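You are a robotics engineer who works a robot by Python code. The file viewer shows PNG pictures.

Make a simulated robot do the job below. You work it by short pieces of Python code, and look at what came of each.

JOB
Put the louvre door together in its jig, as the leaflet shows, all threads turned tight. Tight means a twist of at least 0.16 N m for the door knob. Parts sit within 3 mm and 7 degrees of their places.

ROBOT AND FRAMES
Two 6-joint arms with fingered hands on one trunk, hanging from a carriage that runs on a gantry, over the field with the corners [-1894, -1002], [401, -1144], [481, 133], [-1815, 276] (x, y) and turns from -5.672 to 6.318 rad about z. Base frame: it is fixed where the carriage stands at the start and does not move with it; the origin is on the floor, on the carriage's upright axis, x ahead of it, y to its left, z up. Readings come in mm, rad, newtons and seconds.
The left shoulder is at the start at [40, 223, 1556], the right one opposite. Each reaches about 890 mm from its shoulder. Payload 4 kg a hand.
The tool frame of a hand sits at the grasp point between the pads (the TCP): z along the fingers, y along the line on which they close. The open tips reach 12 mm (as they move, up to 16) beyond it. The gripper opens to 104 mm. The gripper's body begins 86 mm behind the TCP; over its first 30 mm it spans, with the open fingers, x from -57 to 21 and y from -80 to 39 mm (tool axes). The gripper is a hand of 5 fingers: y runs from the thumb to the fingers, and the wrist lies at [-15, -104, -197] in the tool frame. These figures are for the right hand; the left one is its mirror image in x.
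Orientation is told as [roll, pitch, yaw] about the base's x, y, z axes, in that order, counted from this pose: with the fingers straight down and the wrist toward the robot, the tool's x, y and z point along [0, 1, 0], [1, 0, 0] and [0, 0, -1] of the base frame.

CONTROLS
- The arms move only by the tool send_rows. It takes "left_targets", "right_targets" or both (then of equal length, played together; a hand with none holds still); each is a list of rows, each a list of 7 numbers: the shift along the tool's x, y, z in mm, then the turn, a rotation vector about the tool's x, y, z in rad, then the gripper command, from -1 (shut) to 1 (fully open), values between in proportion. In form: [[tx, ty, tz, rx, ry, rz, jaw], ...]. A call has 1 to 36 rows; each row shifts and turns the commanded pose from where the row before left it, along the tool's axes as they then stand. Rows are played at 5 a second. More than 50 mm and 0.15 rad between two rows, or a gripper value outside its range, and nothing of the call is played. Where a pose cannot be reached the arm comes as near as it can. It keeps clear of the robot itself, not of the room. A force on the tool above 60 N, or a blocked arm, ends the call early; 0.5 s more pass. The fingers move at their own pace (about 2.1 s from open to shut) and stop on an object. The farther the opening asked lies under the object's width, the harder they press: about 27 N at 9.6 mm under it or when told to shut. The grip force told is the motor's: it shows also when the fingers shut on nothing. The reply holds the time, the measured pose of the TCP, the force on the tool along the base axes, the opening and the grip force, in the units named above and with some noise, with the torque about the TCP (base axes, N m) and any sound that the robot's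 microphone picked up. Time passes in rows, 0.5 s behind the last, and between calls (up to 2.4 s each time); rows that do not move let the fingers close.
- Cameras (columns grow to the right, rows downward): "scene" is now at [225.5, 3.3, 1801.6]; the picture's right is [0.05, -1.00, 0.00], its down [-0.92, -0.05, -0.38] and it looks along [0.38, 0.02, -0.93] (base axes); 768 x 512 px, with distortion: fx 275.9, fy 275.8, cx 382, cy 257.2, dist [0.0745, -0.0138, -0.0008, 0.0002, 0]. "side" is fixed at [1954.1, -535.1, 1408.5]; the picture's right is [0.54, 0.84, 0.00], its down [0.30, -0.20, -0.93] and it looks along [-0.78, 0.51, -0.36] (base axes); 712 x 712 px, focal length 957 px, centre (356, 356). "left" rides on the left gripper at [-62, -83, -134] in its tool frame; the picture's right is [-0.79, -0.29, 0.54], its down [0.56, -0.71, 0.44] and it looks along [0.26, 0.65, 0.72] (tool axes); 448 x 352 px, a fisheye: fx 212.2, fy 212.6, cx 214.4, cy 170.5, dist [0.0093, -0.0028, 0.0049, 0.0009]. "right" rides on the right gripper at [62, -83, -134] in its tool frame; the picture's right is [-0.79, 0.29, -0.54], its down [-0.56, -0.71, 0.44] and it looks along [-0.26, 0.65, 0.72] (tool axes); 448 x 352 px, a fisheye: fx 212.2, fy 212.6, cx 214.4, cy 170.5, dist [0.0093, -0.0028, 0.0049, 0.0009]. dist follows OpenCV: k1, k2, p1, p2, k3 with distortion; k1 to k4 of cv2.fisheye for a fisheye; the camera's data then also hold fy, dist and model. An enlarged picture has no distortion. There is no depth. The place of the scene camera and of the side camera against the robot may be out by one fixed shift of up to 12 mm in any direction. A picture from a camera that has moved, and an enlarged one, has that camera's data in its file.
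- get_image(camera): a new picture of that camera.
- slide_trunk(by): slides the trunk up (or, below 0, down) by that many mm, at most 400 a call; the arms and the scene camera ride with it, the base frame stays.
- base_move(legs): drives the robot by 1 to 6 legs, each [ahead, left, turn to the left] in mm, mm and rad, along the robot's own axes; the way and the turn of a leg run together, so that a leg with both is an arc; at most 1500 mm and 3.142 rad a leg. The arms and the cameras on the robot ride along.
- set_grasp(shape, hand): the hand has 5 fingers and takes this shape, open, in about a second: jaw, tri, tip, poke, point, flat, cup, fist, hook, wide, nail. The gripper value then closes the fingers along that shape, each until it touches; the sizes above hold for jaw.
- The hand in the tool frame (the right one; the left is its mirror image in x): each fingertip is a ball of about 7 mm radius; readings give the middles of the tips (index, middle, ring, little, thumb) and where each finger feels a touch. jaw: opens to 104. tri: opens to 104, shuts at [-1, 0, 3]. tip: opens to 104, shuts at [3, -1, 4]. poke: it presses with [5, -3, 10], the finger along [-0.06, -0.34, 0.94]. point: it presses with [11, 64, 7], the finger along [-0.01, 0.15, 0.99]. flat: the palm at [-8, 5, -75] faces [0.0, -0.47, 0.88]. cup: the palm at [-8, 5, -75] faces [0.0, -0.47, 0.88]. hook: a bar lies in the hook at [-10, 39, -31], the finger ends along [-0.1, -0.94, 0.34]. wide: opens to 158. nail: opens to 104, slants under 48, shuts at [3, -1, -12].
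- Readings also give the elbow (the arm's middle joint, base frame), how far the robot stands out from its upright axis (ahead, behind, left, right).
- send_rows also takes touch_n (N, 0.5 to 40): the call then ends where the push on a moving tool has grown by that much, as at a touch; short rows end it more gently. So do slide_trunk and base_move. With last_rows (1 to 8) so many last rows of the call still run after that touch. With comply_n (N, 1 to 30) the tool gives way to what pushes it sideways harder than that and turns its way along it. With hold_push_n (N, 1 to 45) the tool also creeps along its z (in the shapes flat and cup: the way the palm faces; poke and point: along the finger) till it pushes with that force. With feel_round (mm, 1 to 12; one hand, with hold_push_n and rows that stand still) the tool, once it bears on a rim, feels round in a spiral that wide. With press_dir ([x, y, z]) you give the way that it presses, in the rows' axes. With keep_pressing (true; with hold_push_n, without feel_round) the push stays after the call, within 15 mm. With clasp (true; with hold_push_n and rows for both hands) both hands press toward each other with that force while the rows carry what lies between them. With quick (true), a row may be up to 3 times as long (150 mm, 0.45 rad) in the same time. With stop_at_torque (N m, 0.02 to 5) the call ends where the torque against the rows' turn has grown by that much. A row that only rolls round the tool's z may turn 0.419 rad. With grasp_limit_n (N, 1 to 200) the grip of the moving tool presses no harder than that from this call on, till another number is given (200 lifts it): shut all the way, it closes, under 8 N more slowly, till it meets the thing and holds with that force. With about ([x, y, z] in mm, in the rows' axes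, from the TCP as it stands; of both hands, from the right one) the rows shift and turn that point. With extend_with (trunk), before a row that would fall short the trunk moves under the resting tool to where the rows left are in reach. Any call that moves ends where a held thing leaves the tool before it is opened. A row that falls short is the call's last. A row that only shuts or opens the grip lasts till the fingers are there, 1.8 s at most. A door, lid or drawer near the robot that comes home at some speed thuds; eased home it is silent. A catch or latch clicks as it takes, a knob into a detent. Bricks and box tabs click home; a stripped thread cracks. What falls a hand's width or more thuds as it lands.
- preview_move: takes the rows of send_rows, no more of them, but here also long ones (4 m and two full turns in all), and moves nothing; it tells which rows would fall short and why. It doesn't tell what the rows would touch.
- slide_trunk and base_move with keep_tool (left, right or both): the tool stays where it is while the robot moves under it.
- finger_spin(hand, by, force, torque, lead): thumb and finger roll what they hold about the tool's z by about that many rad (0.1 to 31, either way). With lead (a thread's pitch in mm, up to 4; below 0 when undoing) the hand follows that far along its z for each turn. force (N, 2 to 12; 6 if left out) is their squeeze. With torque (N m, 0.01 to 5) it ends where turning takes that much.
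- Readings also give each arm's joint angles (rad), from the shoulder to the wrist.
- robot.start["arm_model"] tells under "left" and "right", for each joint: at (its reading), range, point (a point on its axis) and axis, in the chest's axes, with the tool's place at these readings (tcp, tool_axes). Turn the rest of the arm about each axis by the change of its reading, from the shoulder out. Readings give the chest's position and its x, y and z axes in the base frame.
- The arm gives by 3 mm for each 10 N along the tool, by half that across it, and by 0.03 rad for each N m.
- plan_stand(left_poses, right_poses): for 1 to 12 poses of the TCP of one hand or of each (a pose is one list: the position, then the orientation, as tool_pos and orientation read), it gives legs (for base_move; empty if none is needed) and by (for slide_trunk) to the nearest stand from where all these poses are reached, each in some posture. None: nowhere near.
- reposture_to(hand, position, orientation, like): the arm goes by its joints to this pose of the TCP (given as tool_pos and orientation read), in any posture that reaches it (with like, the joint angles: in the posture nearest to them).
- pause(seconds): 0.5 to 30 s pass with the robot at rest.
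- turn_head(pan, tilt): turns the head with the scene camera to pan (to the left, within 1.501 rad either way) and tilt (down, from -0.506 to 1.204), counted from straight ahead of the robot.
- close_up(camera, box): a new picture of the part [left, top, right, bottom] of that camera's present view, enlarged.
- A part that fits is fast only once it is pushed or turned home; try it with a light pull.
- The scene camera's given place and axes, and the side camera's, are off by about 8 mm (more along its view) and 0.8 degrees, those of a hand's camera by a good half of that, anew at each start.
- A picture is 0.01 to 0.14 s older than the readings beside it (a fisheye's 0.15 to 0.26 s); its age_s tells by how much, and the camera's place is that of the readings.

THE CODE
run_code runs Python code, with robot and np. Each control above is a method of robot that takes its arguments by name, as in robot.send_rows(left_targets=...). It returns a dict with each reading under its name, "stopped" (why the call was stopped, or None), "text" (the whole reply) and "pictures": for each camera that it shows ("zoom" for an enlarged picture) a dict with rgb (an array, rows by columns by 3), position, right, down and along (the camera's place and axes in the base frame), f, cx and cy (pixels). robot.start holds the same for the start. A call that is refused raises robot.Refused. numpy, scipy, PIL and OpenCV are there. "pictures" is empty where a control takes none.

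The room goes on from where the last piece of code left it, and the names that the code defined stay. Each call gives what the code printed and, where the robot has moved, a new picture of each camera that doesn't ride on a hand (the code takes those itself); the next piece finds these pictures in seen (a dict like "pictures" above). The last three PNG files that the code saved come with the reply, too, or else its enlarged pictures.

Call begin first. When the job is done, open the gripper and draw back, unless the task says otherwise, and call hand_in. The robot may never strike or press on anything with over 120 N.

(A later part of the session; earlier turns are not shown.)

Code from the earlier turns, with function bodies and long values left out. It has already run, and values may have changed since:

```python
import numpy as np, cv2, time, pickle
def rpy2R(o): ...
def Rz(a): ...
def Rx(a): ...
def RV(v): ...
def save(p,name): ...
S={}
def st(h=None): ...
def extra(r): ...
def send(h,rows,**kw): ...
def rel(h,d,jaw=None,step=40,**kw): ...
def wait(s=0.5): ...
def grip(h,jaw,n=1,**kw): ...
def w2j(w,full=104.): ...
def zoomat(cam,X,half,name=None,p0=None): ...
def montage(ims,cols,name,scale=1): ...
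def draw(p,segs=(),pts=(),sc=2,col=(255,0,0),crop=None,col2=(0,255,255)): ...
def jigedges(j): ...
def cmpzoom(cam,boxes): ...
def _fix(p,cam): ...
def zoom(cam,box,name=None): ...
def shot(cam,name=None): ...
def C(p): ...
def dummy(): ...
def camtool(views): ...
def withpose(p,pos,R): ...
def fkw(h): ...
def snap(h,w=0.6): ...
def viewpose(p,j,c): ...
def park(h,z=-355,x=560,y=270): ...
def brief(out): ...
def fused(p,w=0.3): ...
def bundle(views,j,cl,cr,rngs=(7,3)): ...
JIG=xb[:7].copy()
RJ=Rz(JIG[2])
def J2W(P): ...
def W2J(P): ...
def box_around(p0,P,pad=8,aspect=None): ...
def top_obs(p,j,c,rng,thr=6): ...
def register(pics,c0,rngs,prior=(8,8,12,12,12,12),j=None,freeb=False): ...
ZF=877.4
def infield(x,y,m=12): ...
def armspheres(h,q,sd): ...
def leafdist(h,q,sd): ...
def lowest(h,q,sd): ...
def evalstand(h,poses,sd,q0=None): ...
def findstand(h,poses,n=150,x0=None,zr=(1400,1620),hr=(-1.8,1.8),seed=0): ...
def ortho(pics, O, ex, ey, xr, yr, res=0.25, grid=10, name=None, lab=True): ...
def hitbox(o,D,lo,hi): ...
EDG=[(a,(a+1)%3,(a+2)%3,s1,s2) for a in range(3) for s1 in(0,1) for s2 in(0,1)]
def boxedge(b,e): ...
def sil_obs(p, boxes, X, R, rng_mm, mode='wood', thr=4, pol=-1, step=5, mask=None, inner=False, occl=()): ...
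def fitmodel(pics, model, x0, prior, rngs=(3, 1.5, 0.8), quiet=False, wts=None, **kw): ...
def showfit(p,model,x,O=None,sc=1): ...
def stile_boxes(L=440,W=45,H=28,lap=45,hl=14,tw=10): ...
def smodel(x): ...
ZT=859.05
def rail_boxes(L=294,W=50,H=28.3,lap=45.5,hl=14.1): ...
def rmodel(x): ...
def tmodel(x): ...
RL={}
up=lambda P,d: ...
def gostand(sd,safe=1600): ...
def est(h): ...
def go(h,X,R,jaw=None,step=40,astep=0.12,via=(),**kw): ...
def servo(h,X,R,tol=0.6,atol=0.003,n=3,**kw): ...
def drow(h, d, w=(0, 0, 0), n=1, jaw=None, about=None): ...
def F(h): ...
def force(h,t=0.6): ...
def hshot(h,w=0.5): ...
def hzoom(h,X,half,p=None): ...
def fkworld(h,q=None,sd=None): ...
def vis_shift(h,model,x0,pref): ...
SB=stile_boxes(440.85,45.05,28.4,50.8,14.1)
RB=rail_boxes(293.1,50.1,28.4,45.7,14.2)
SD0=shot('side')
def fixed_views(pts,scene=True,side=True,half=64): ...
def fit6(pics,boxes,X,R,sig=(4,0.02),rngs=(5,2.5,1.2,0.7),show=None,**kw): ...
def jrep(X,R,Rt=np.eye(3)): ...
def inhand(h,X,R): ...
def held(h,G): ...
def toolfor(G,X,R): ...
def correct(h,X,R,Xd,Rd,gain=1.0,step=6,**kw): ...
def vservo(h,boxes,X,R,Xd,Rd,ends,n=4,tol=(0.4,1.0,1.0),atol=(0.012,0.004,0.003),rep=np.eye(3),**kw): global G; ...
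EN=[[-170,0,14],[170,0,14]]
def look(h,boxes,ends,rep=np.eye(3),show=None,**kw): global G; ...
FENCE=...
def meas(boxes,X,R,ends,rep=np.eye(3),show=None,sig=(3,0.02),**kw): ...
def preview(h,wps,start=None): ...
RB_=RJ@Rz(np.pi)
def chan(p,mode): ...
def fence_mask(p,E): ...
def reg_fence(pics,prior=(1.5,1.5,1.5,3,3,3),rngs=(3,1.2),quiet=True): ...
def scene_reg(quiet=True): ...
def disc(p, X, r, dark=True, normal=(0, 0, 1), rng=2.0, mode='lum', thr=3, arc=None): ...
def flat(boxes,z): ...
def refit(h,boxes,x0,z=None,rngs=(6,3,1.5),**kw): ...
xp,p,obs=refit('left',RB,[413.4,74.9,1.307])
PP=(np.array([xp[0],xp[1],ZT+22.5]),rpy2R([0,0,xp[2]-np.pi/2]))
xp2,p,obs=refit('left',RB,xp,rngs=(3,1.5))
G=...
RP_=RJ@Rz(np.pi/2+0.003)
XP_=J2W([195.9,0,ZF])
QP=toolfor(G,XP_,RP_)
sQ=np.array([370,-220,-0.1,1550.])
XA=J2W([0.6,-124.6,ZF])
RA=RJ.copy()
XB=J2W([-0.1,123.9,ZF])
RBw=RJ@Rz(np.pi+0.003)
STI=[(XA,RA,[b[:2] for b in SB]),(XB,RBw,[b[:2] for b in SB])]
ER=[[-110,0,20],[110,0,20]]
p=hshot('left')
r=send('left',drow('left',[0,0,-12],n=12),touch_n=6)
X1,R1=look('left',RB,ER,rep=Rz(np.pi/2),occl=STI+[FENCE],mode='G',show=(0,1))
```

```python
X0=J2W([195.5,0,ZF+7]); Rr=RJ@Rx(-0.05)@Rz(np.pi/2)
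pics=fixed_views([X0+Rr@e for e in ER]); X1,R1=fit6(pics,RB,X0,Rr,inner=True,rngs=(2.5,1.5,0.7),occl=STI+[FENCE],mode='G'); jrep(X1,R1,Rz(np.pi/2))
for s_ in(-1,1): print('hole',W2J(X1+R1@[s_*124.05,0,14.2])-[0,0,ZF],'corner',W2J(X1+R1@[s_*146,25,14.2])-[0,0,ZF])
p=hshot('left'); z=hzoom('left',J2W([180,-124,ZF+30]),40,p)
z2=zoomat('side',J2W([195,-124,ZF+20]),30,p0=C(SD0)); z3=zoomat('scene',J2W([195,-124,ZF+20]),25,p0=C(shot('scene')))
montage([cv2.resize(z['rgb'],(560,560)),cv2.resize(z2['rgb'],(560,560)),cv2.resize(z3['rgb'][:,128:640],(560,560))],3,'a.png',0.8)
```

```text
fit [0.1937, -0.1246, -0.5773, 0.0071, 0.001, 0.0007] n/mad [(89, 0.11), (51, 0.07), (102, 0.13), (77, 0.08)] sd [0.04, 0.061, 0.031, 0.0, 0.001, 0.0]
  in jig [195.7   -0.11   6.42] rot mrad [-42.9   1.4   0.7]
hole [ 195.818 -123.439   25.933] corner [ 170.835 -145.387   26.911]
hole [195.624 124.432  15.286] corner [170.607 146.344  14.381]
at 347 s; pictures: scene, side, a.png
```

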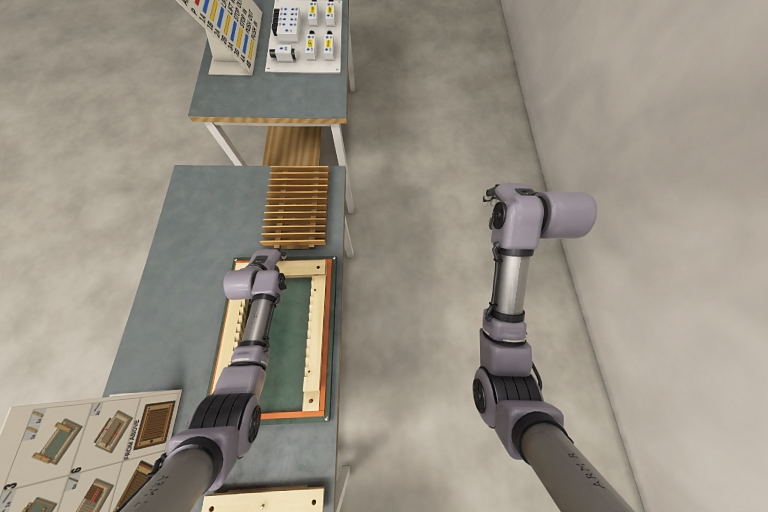

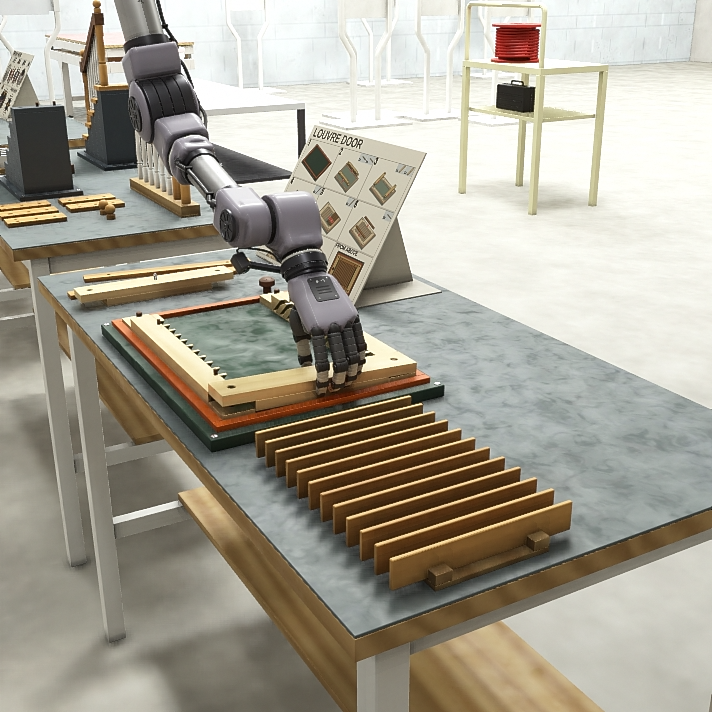

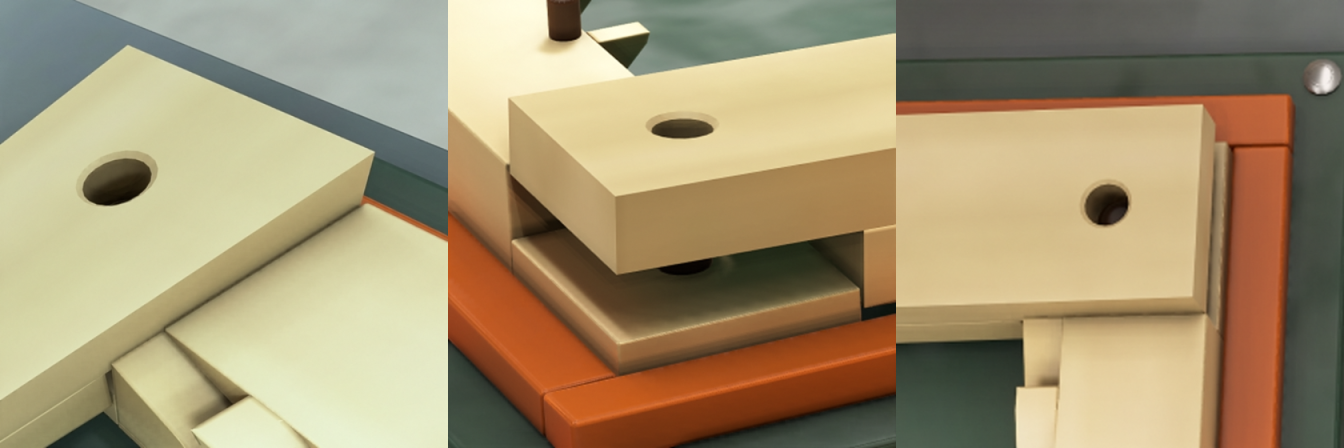

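```python
G=inhand('left',X1,R1)
def railstate(h,X,R):
    wait(0.5); pics=fixed_views([X+R@e for e in ER]); X,R=fit6(pics,RB,X,R,inner=True,rngs=(6,3,1.5,0.7),sig=(4,0.04),occl=STI+[FENCE],mode='G',quiet=True)
    print('  holes',[np.round(W2J(X+R@[s_*124.05,0,14.2])-[0,0,ZF],1).tolist() for s_ in(-1,1)],'F',F(h),'T',S[h+'_ft_torque'],'n',fitmodel.n); return X,R
for i in range(3):
    r=send('left',drow('left',RJ@[0.2,-0.9,0],n=2)); X1,R1=railstate('left',X1,R1)
    if W2J(X1+R1@[-124,0,14.2])[2]-ZF<23: break
dummy()
```

```text
holes [[195.8, -123.5, 25.9], [195.6, 124.4, 15.3]] F [-0.77 -0.53  1.92] T [-0.02, 0.0, 0.01] n 292
  holes [[195.6, -124.3, 23.3], [195.4, 123.7, 15.5]] F [ 0.41  0.37 -2.84] T [-0.05, 0.02, -0.02] n 278
  holes [[196.4, -124.7, 22.1], [196.1, 123.3, 15.3]] F [-0.72  1.42 -2.33] T [0.01, -0.02, 0.02] n 277
at 351 s; pictures: scene, side, a.png
```

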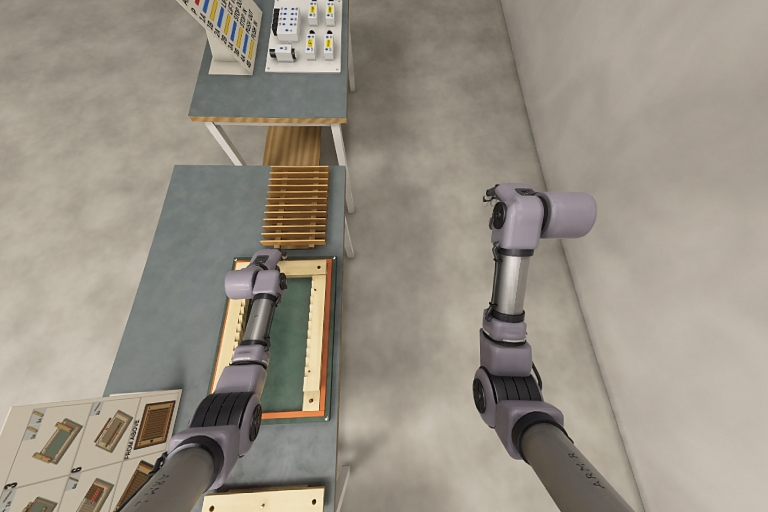

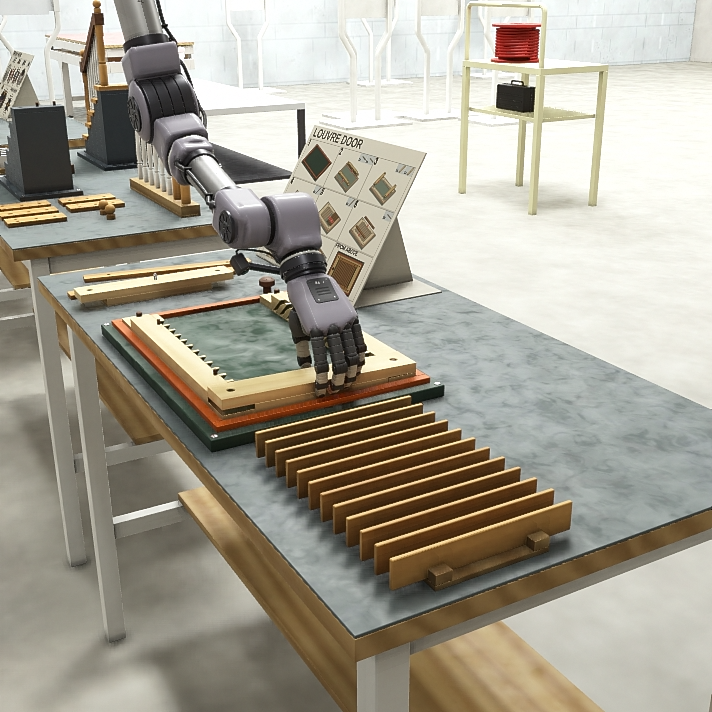

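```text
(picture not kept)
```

```python
r=send('left',drow('left',[0,0,-5.5],RJ@[0.022,0,0],n=7),touch_n=7); print(r['stopped']); X1,R1=railstate('left',X1-[0,0,4],RV(RJ@[0.025,0,0])@R1)
grip('left',w2j(56),n=3); grip('left',w2j(72),n=3); print(S['left_width'],force('left'))
send('left',drow('left',[0,0,60],n=6),touch_n=4)
X1,R1=railstate('left',X1,R1)
montage([zoomat('side',J2W([195,a,ZF+20]),45,p0=C(SD0)) for a in(-110,110)],2,'a.png',0.75)
```

```text
stopped in row 7 (left hand): the force on the tool changed by as much as was asked; the commanded pose now lies on the row's line, as far along as the tool got
  holes [[196.5, -124.9, 17.4], [195.8, 123.2, 15.1]] F [ 0.23  0.91 -2.63] T [0.0, 0.01, -0.01] n 273
72.6 (array([ 0.28, -0.36, -0.12]), array([ 0.01, -0.03,  0.03]))
  holes [[196.2, -125.0, 14.4], [195.9, 123.1, 14.5]] F [-0.44  0.23  0.29] T [0.0, -0.02, 0.0] n 283
at 361 s; pictures: scene, side, a.png
```

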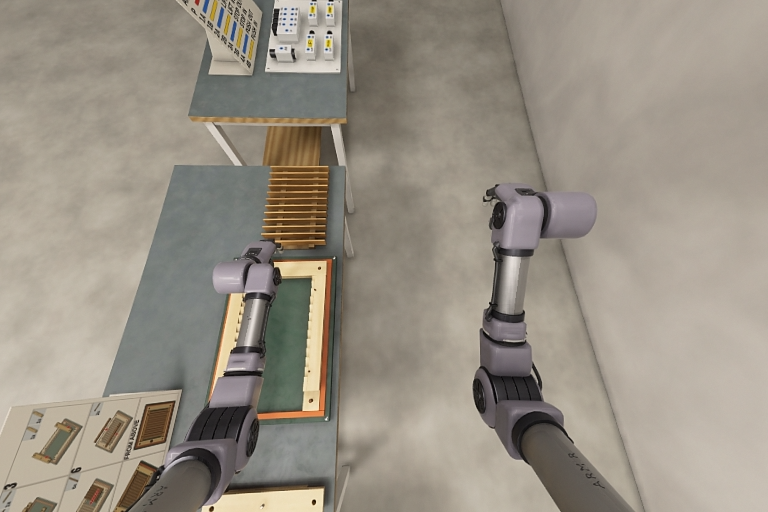

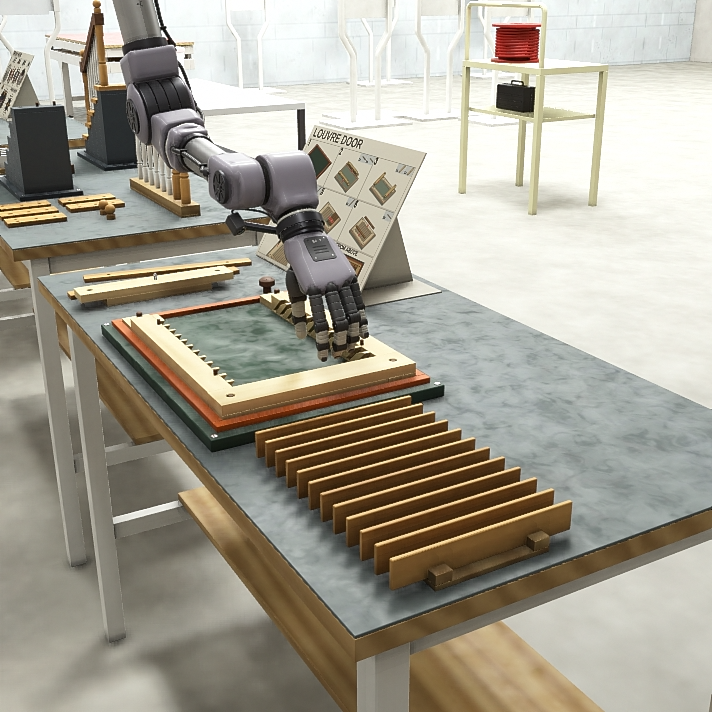

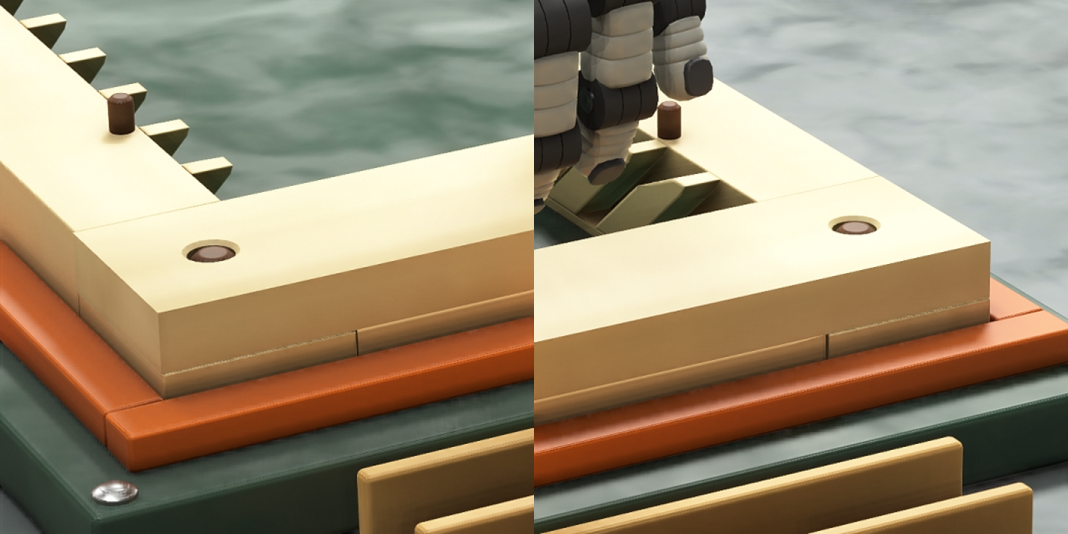

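```python
XP1,RP1=X1,R1
rel('left',[0,0,60])
xk=np.array([RL['K'][0],RL['K'][1],RL['K'][3]])
PK=(np.array([xk[0],xk[1],ZT+24]),rpy2R([0,0,xk[2]-np.pi/2]))
sK=np.array([-190,-215,-0.08,1550.]); print(evalstand('left',[PK,up(PK,120)],sK))
gostand(sK)
go('left',*up(PK,45),via=[up(PK,120)],jaw=w2j(64))
xk,p,obs=refit('left',RB,xk); save(showfit(p,flat(RB,ZT),xk,obs[0],sc=2),'a.png')
```

```text
(np.float64(0.36425828494082113), [array([ 0.064,  0.114,  0.   ,  1.173,  0.15 , -0.595, -0.047]), array([-0.032,  0.163,  0.   ,  1.665,  0.139, -0.987,  0.041])])
  trunk >  [ 367.5   -215.9     -0.091 1596.8  ] 
  drive >  [-189.2   -212.2     -0.097 1598.8  ] 
  trunk >  [-188.4   -211.4     -0.097 1549.8  ] 
fit [311.8046, 75.2723, 1.5088] n/mad [(122, 0.15)] sd [0.05, 0.114, 0.001]
at 369 s; pictures: scene, side, a.png
```

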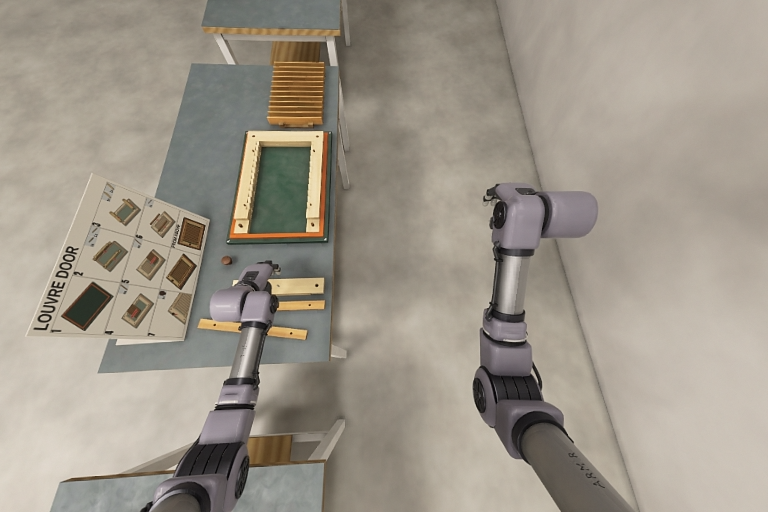

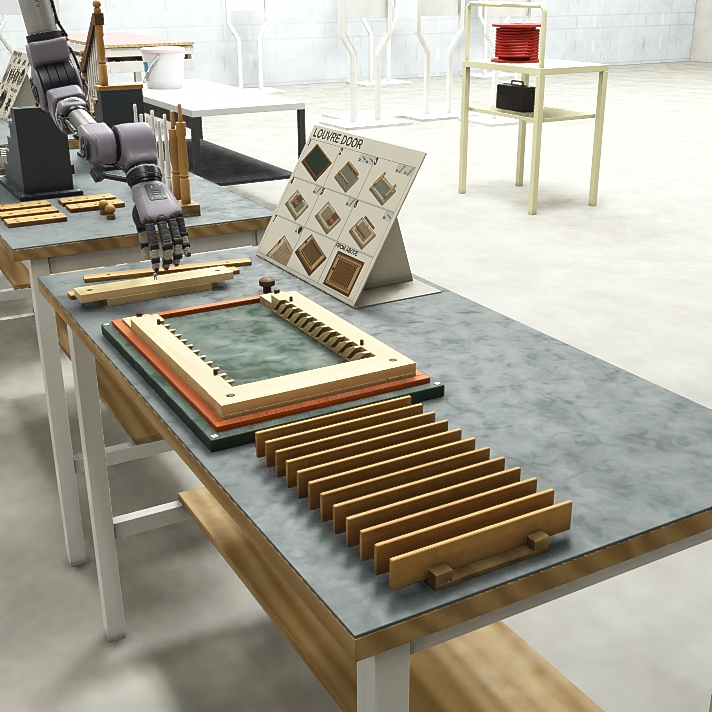

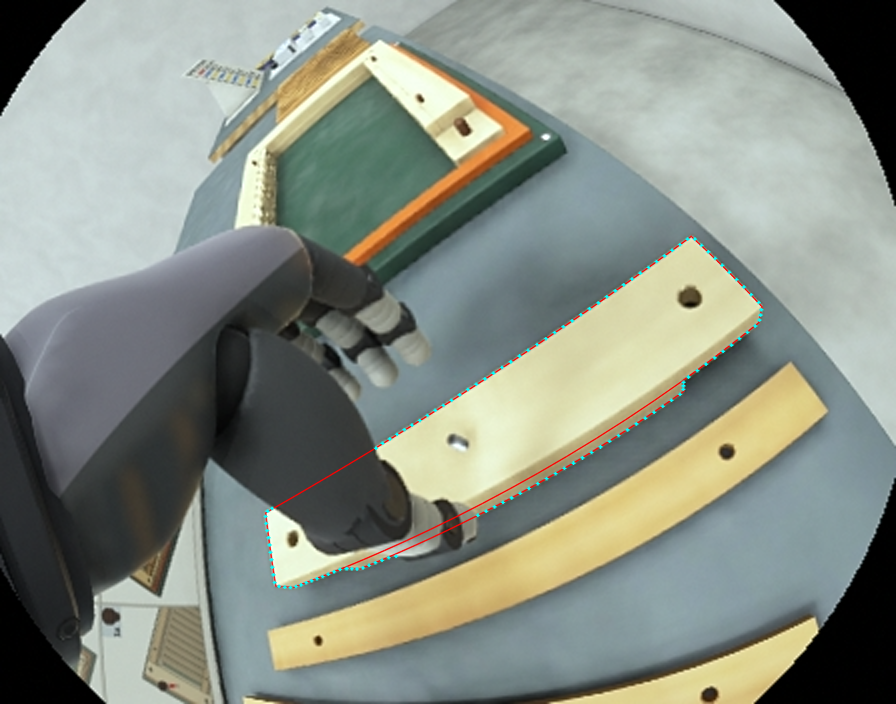

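```python
PK=(np.array([xk[0],xk[1],ZT+25]),rpy2R([0,0,xk[2]-np.pi/2]))
r=go('left',*PK,step=10,touch_n=5); wait(); print(est('left')[0]-PK[0])
assert not r['stopped']
grip('left',w2j(55),n=2); r=grip('left',-1,n=6); print(S['left_width'],S.get('left_touch'))
send('left',drow('left',[0,0,30],n=5)); print(force('left'))
Xt,Rt=est('left'); X0=np.array([xk[0],xk[1],Xt[2]-23]); Rr=Rz(xk[2])
pics=[hshot('left')]+fixed_views([X0+Rr@[a,0,14] for a in(-100,100)],scene=False)
X1,R1=fit6(pics,RB,X0,Rr,inner=True,sig=(4,0.04),rngs=(5,3,2,1)); G=inhand('left',X1,R1); print(G)
rel('left',[0,0,80],step=20)
RK_=RJ@Rz(np.pi/2+0.004); XK_=J2W([-195.3,-0.7,ZF])
QK=toolfor(G,XK_,RK_); sQ=np.array([40,-220,-0.1,1550.]); print(evalstand('left',[QK,up(QK,120)],sQ))
gostand(sQ)
go('left',QK[0]+[-80,0,110],QK[1],step=20); wait()
def flatfit(boxes,X,R,ends,**kw):
    pics=fixed_views([X+R@e for e in ends]); th=np.arctan2(R[1,0],R[0,0])
    x,obs=fitmodel(pics,flat(boxes,ZF+0.1),[X[0],X[1],th],[3,3,0.01],rngs=(2.5,1.2,0.7),inner=True,quiet=True,**kw)
    X=np.array([x[0],x[1],ZF]); R=Rz(x[2]); return X,R,pics
RAILP=(XP1,RP1,[b[:2] for b in RB])
XA,RA,pa=flatfit(SB,XA,RA,EN,occl=[FENCE,RAILP],mode='G'); jrep(XA,RA)
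XB,RBw,pb=flatfit(SB,XB,RBw,EN,occl=[FENCE,RAILP],mode='G'); jrep(XB,RBw,Rz(np.pi))
print('pegs',W2J(XA+RA@[-195.5,0,0]),W2J(XB+RBw@[195.5,0,0]))
p=hshot('left'); zs2=[hzoom('left',J2W([-195,b,ZF+14]),40,p) for b in(-124,124)]
montage([ortho([q],J2W([0,0,ZF+14.1]),RJ[:,0],RJ[:,1],(-230,-150),(b-28,b+28),res=0.16,grid=5) for q,b in((pa[2],-124),(pb[3],124),(zs2[0],-124),(pa[0],-124))],2,'a.png')
```

```text
[1.361 0.651 1.222]
38.0 [[-7.8, 24.1, 3.4], [10.1, 23.6, 3.8], [28.3, 24.3, 0.7], None, [0.0, -26.0, 3.2]]
(array([ 0.2 , -0.01, -2.27]), array([-0.01,  0.  ,  0.  ]))
fit [-0.2817, -1.1598, -1.8964, -0.0035, 0.0047, 0.0151] n/mad [(175, 0.07), (114, 0.04), (89, 0.08)] sd [0.041, 0.063, 0.025, 0.0, 0.001, 0.0]
(array([-1.978, -1.1  , 24.867]), array([[ 1.   , -0.012,  0.002],
       [-0.012, -1.   ,  0.005],
       [ 0.002, -0.005, -1.   ]]))
(np.float64(0.4268468486404049), [array([-0.004,  0.177,  0.   ,  1.3  ,  0.198, -0.649, -0.027]), array([-0.085,  0.256,  0.   ,  1.756,  0.198, -1.016,  0.091])])
  trunk > left_touch: [[-8.5, 23.6, 3.8], [9.8, 23.8, 4.7], [28.3, 23.8, 1.4], -, [0.8, -25.7, 3.0]] [-189.1   -212.2     -0.097 1599.2  ] 
  drive > left_touch: [[-8.0, 23.7, 4.1], [9.6, 23.5, 3.1], [27.7, 23.2, 0.8], -, [-0.2, -26.1, 2.3]] [  39.1   -217.9     -0.102 1598.9  ] 
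  trunk > left_touch: [[-9.1, 23.9, 4.3], [10.1, 24.4, 3.7], [28.1, 23.0, 0.4], -, [-0.1, -25.5, 3.3]] [  39.5   -220.      -0.094 1549.3  ] 
  in jig [  -0.52 -124.48    0.  ] rot mrad [0.  0.  3.5]
  in jig [ -1.25 123.29   0.  ] rot mrad [0. 0. 0.]
pegs [-196.015 -125.154  877.4  ] [-196.748  123.289  877.4  ]
at 386 s; pictures: scene, side, a.png
```

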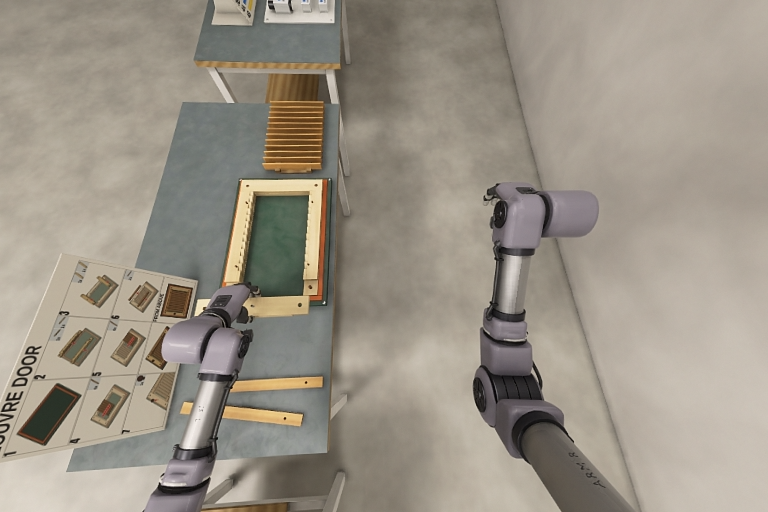

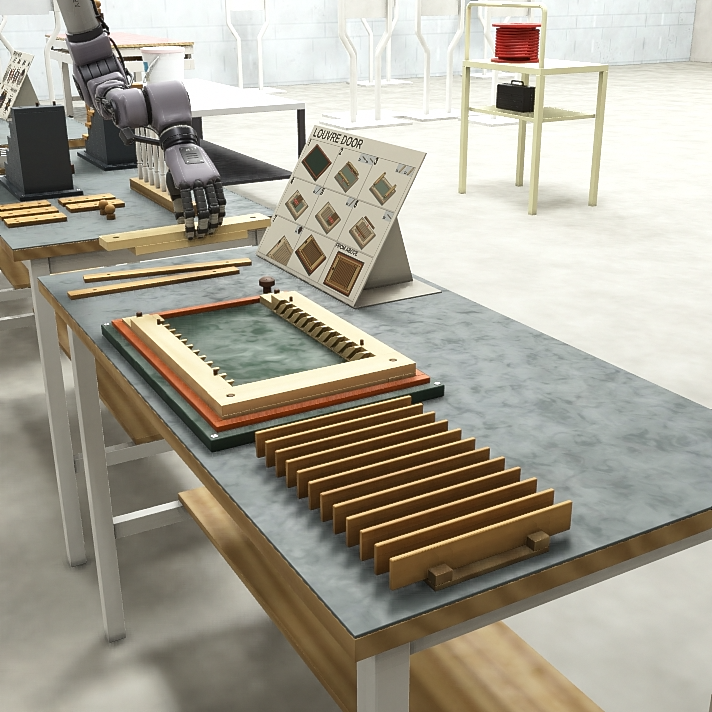

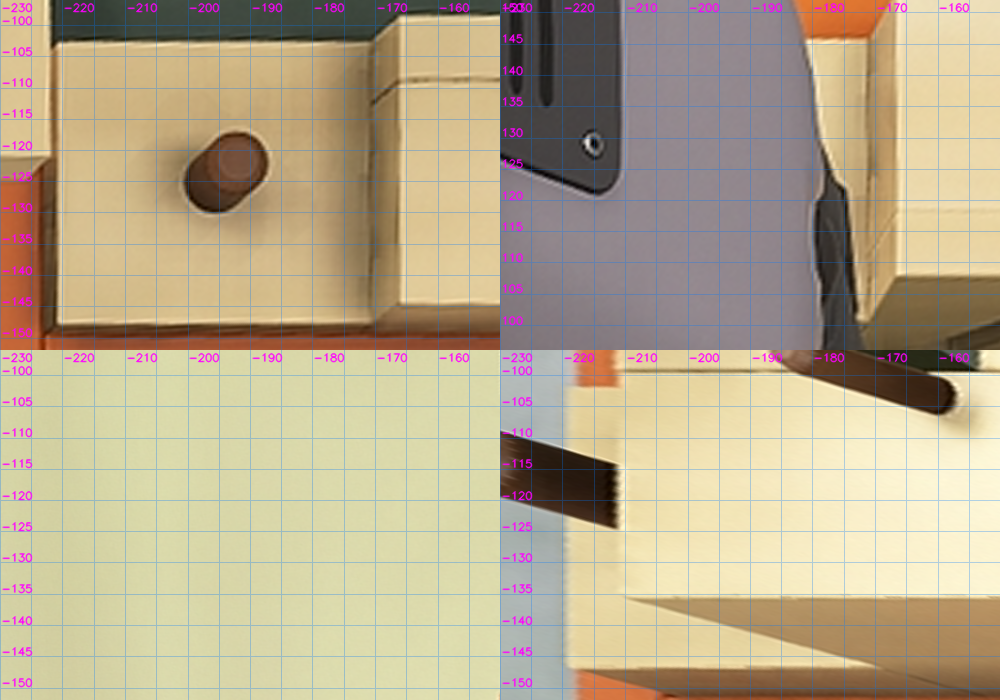

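```python
STI=[(XA,RA,[b[:2] for b in SB]),(XB,RBw,[b[:2] for b in SB]),RAILP]
XK_=J2W([-195.9,-0.85,ZF]); QK=toolfor(G,XK_,RK_)
go('left',*up(QK,28),via=[up(QK,100)],step=20)
X1,R1=look('left',RB,ER,rep=Rz(np.pi/2),occl=STI+[FENCE],mode='G')
X1,R1=vservo('left',RB,X1,R1,XK_+[0,0,16.5],RK_,ER,rep=Rz(np.pi/2),tol=(0.55,0.55,1.2),atol=(0.008,0.015,0.005),occl=STI+[FENCE],mode='G')
r=send('left',drow('left',[0,0,-8],n=8),touch_n=4); print(r['stopped'])
X1,R1=railstate('left',X1-[0,0,6],R1)
montage([zoomat('side',J2W([-195,a,ZF+20]),45,p0=C(SD0)) for a in(-110,110)],2,'a.png',0.75)
```

```text
in jig [-196.19   -0.27   26.84] rot mrad [16.9 -4.9  7.4]
  F [-0.35 -0.11 -2.51] T [0.0, -0.02, 0.01] n 321
  in jig [-195.68   -0.93   16.81] rot mrad [ 4.4 -3.7  8. ]
None
  holes [[-194.8, -124.1, 29.9], [-196.2, 123.7, 17.8]] F [ 0.53  1.82 -0.62] T [-0.05, 0.02, -0.04] n 318
at 393 s; pictures: scene, side, a.png
```

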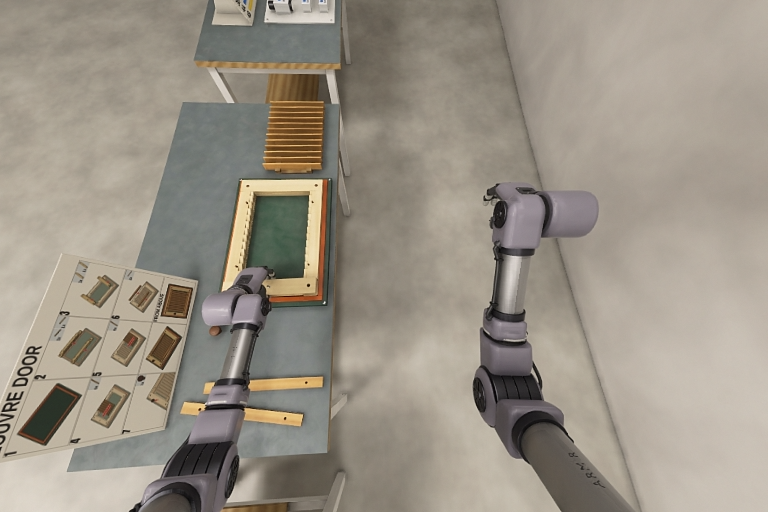

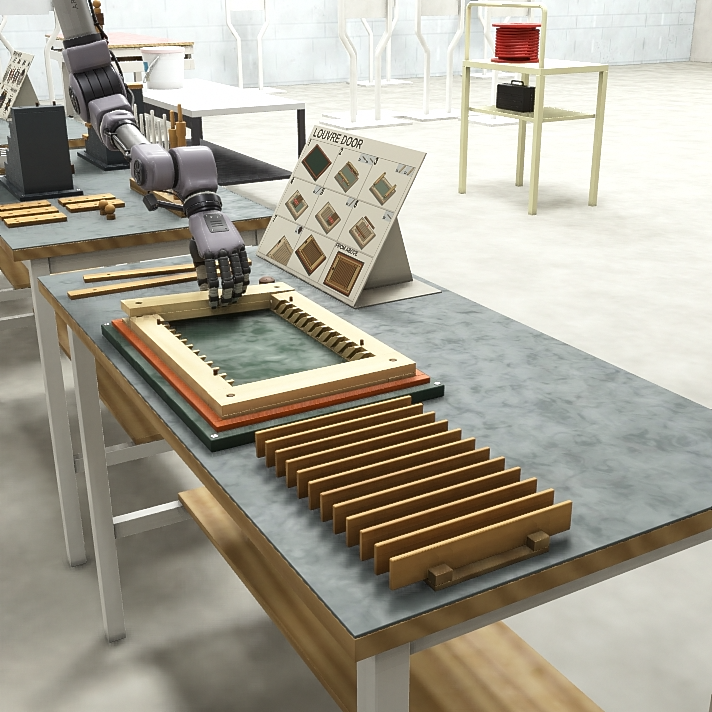

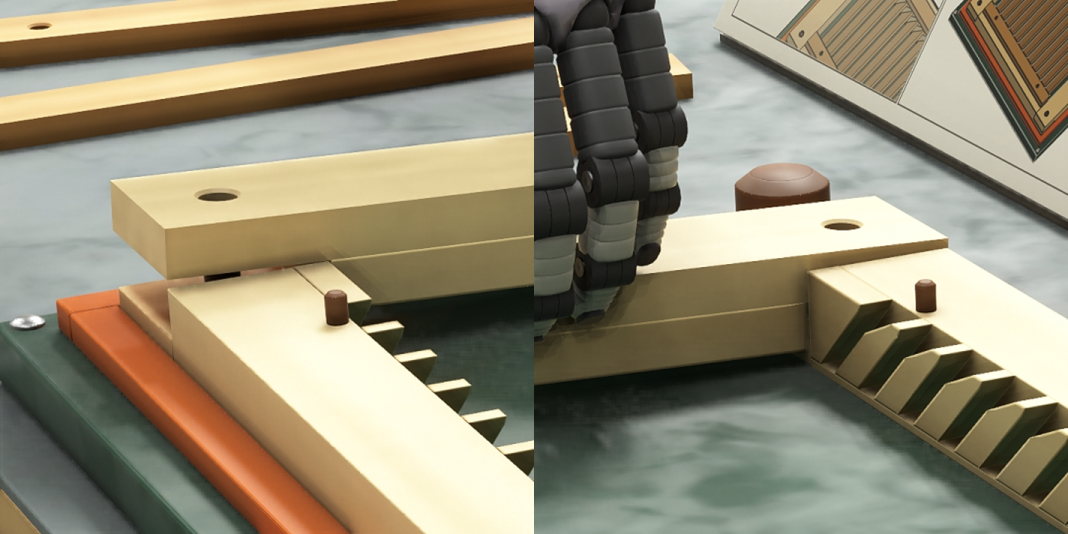

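```python
for i in range(4):
    r=send('left',drow('left',RJ@[0,-0.3,0],[0,0,-0.005],n=2,about=X1+R1@[124,0,14])); X1,R1=railstate('left',X1,R1)
    if W2J(X1+R1@[-124,0,14.2])[2]-ZF<28: break
dummy()
```

```text
holes [[-194.9, -124.2, 29.9], [-196.4, 123.6, 17.6]] F [ 1.83  2.69 -0.96] T [-0.01, 0.03, 0.07] n 323
  holes [[-195.0, -124.2, 29.9], [-196.4, 123.6, 17.6]] F [ 1.98  2.77 -1.06] T [-0.05, 0.02, 0.08] n 324
  holes [[-195.0, -124.3, 29.9], [-196.6, 123.5, 17.7]] F [ 2.61  4.41 -1.67] T [-0.07, 0.02, 0.16] n 326
  holes [[-195.0, -124.2, 29.9], [-196.6, 123.6, 17.9]] F [ 2.58  4.21 -1.65] T [-0.03, 0.0, 0.18] n 328
at 398 s; pictures: scene, side, a.png
```

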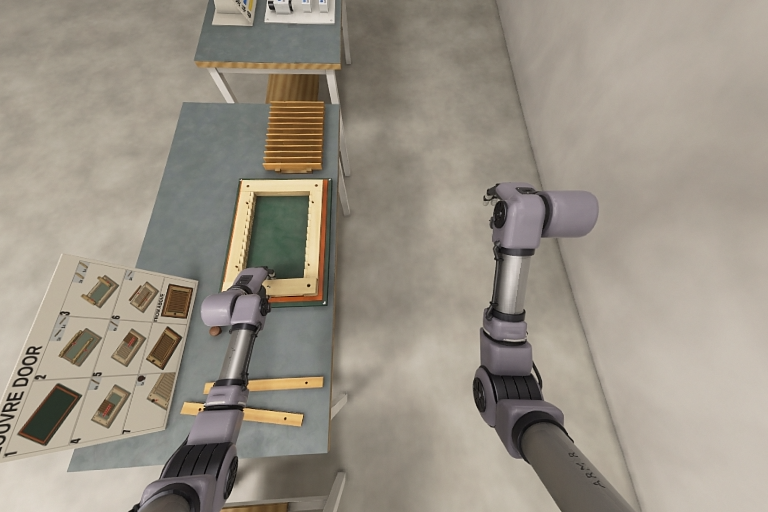

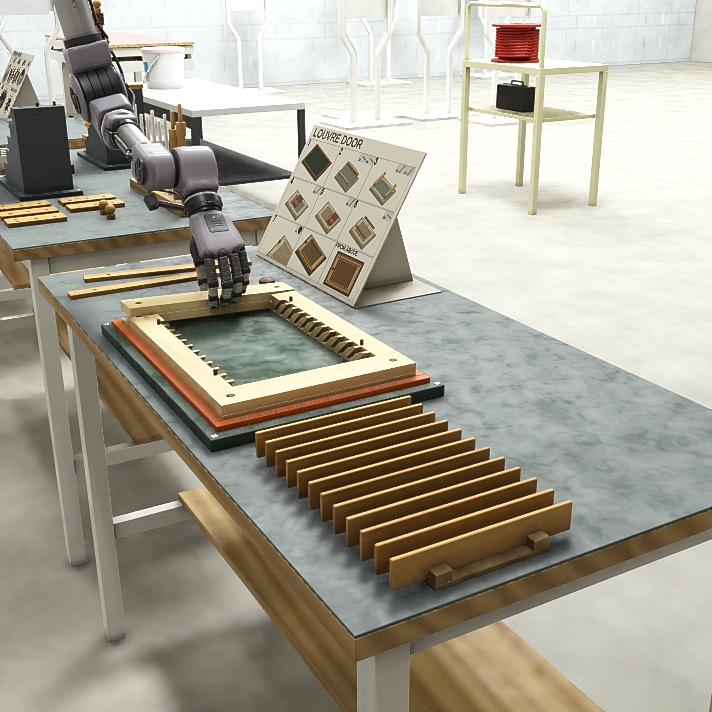

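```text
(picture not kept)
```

```python
r=send('left',drow('left',RJ@[0,1.6,0],[0,0,0.015],n=3,about=X1+R1@[124,0,14])); X1,R1=railstate('left',X1,R1)
p=hshot('left'); z=hzoom('left',J2W([-205,-110,ZF+20]),38,p)
z2=zoomat('side',J2W([-175,-112,ZF+22]),20,p0=C(SD0)); z3=zoomat('scene',J2W([-195,-124,ZF+20]),25,p0=C(shot('scene')))
montage([cv2.resize(z['rgb'],(560,560)),cv2.resize(z2['rgb'],(560,560)),cv2.resize(z3['rgb'][:,128:640],(560,560))],3,'a.png',0.8)
```

```text
holes [[-195.0, -124.2, 29.9], [-196.6, 123.6, 17.4]] F [ 0.86  1.18 -1.21] T [-0.08, -0.02, 0.09] n 334
at 400 s; pictures: scene, side, a.png
```

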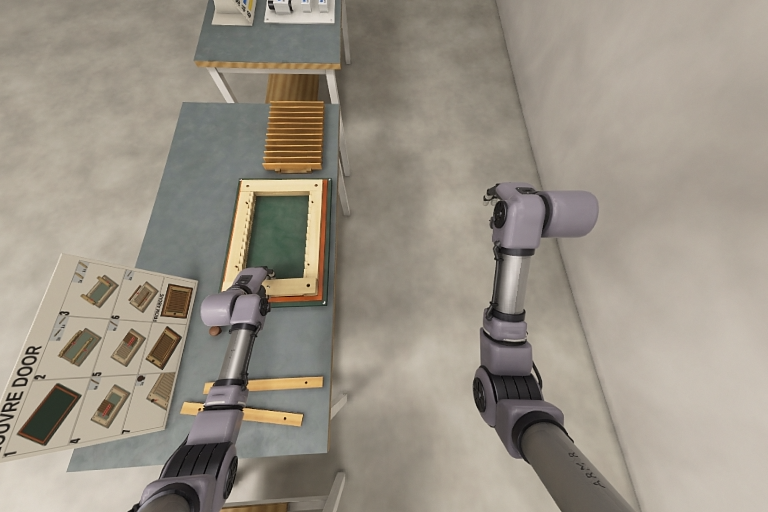

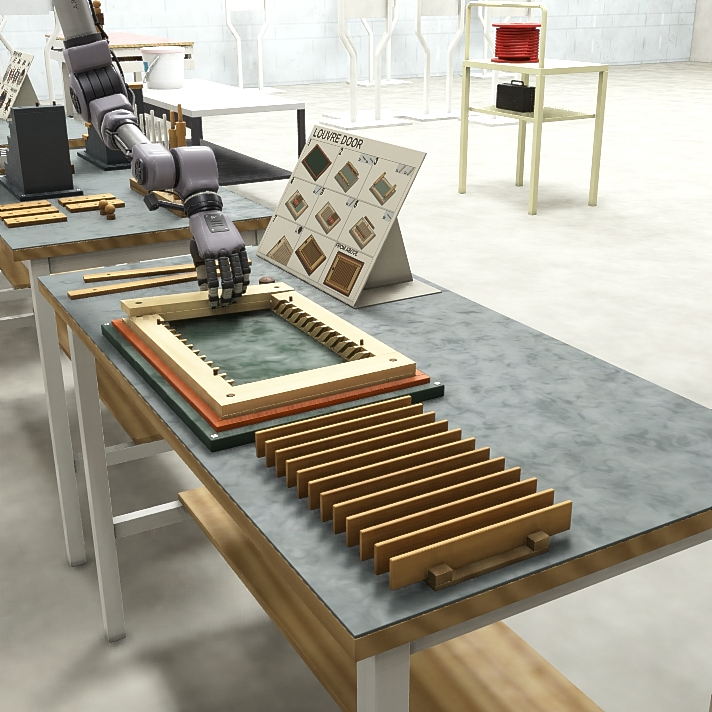

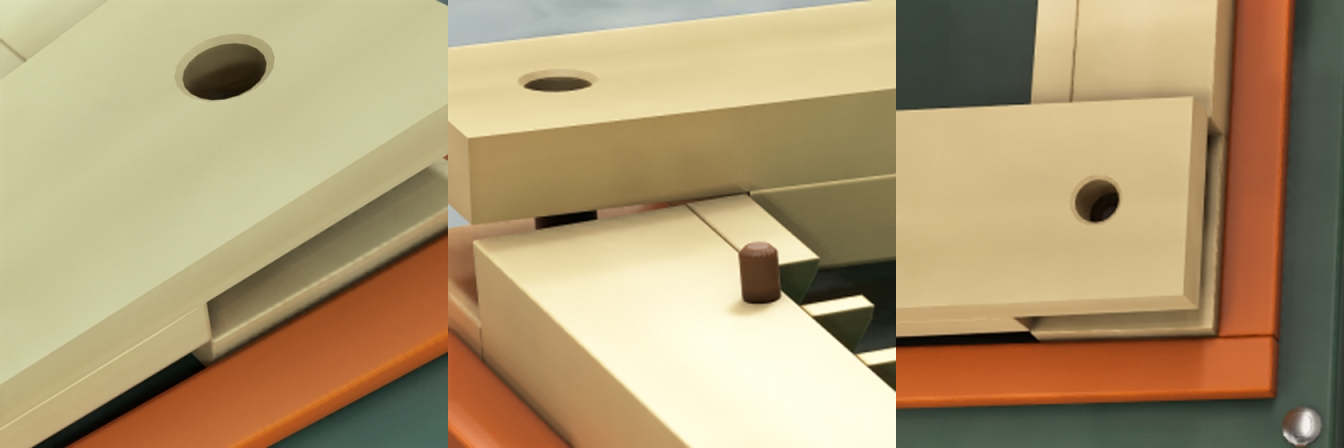

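```python
def holes(X,R): return [W2J(X+R@[s_*124.05,0,14.2])-[0,0,ZF] for s_ in(-1,1)]
r=send('left',drow('left',[0,0,4.5],RJ@[0.02,0,0],n=5,about=X1)); X1,R1=railstate('left',X1+[0,0,3.5],RV(RJ@[0.02,0,0])@R1)
dummy()
```

```text
holes [[-196.1, -125.3, 29.2], [-196.6, 122.8, 24.4]] F [-0.11 -0.11 -2.03] T [0.01, 0.01, -0.01] n 326
at 402 s; pictures: scene, side, a.png
```

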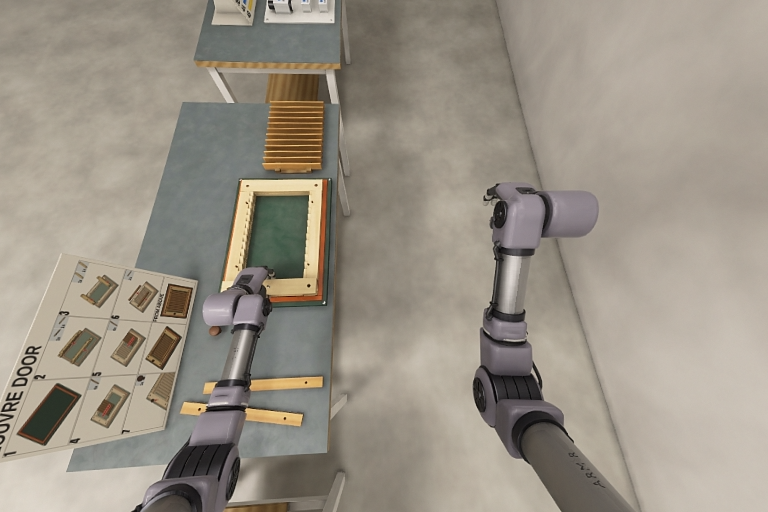

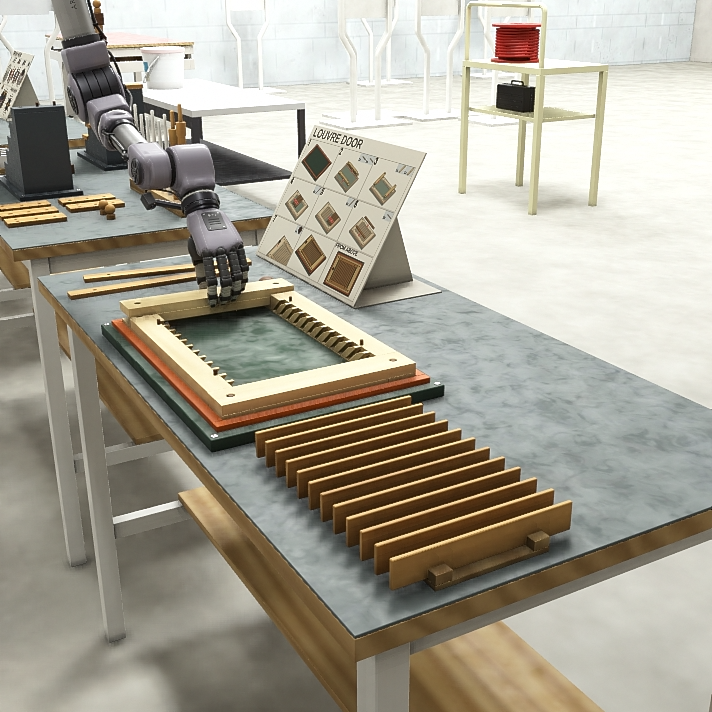

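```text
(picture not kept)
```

```python
r=send('left',drow('left',[0,0,0],RJ@[0.02,0,0],n=4,about=X1+R1@[124,0,14]),touch_n=4); X1,R1=railstate('left',X1-[0,0,2],RV(RJ@[0.015,0,0])@R1)
hs=holes(X1,R1)
if hs[0][2]<26.5:
    r=send('left',drow('left',[0,0,-9],n=9),touch_n=5); print(r['stopped']); X1,R1=railstate('left',X1-[0,0,7],R1)
dummy()
```

```text
holes [[-196.2, -125.2, 29.4], [-196.3, 122.7, 21.8]] F [-0.04  0.35 -1.33] T [-0.12, 0.01, 0.01] n 324
at 404 s; pictures: scene, side, a.png
```

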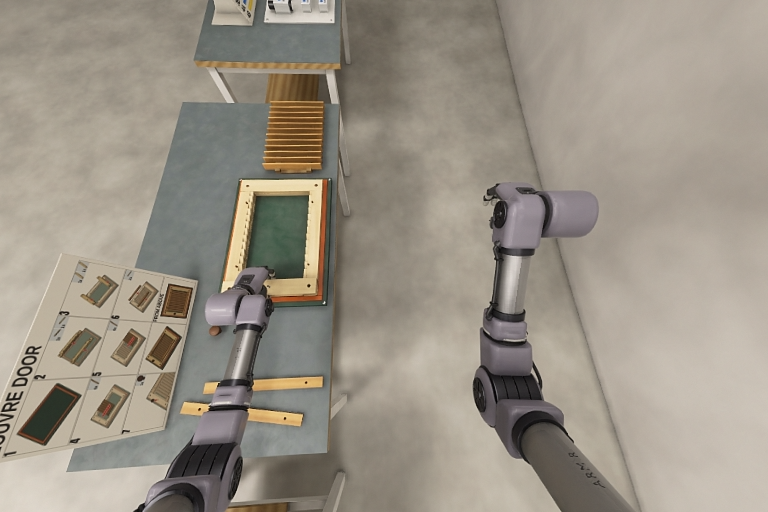

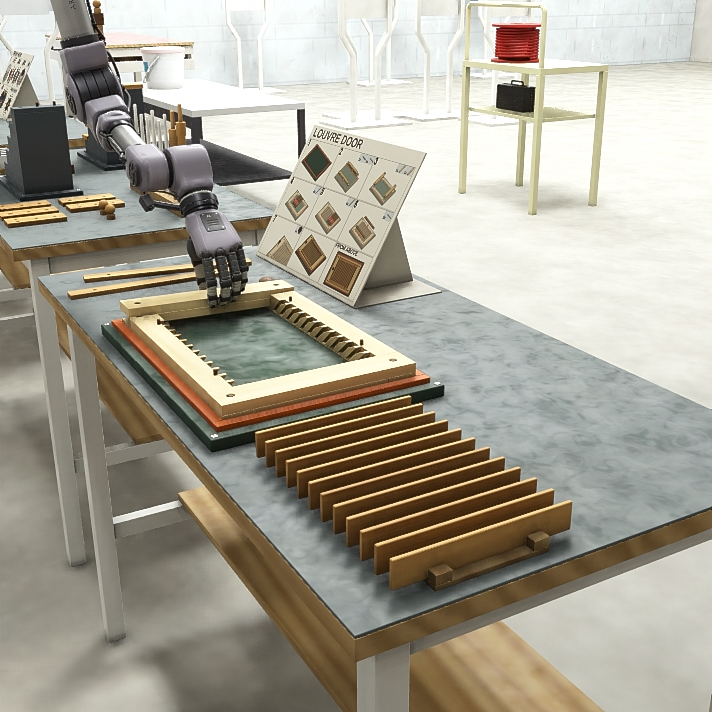

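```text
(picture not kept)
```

```python
p=hshot('left'); z=hzoom('left',J2W([-221,-105,ZF+18]),25,p)
Xf=X1+R1@[0,25.05,0]
a=ortho([z],J2W([W2J(Xf+R1@[-105,0,14])[0],0,ZF]),-RJ[:,1],[0,0,1],(85,135),(0,45),res=0.1,grid=5)
z2=C(zoomat('side',J2W([-175,-112,ZF+22]),20,p0=C(SD0)))
b=ortho([z2],J2W([-170.5,0,ZF]),RJ[:,1],[0,0,1],(-135,-85),(5,50),res=0.1,grid=5)
montage([a,b,z],3,'a.png')
```

```text
at 404 s; pictures: scene, side, a.png
```

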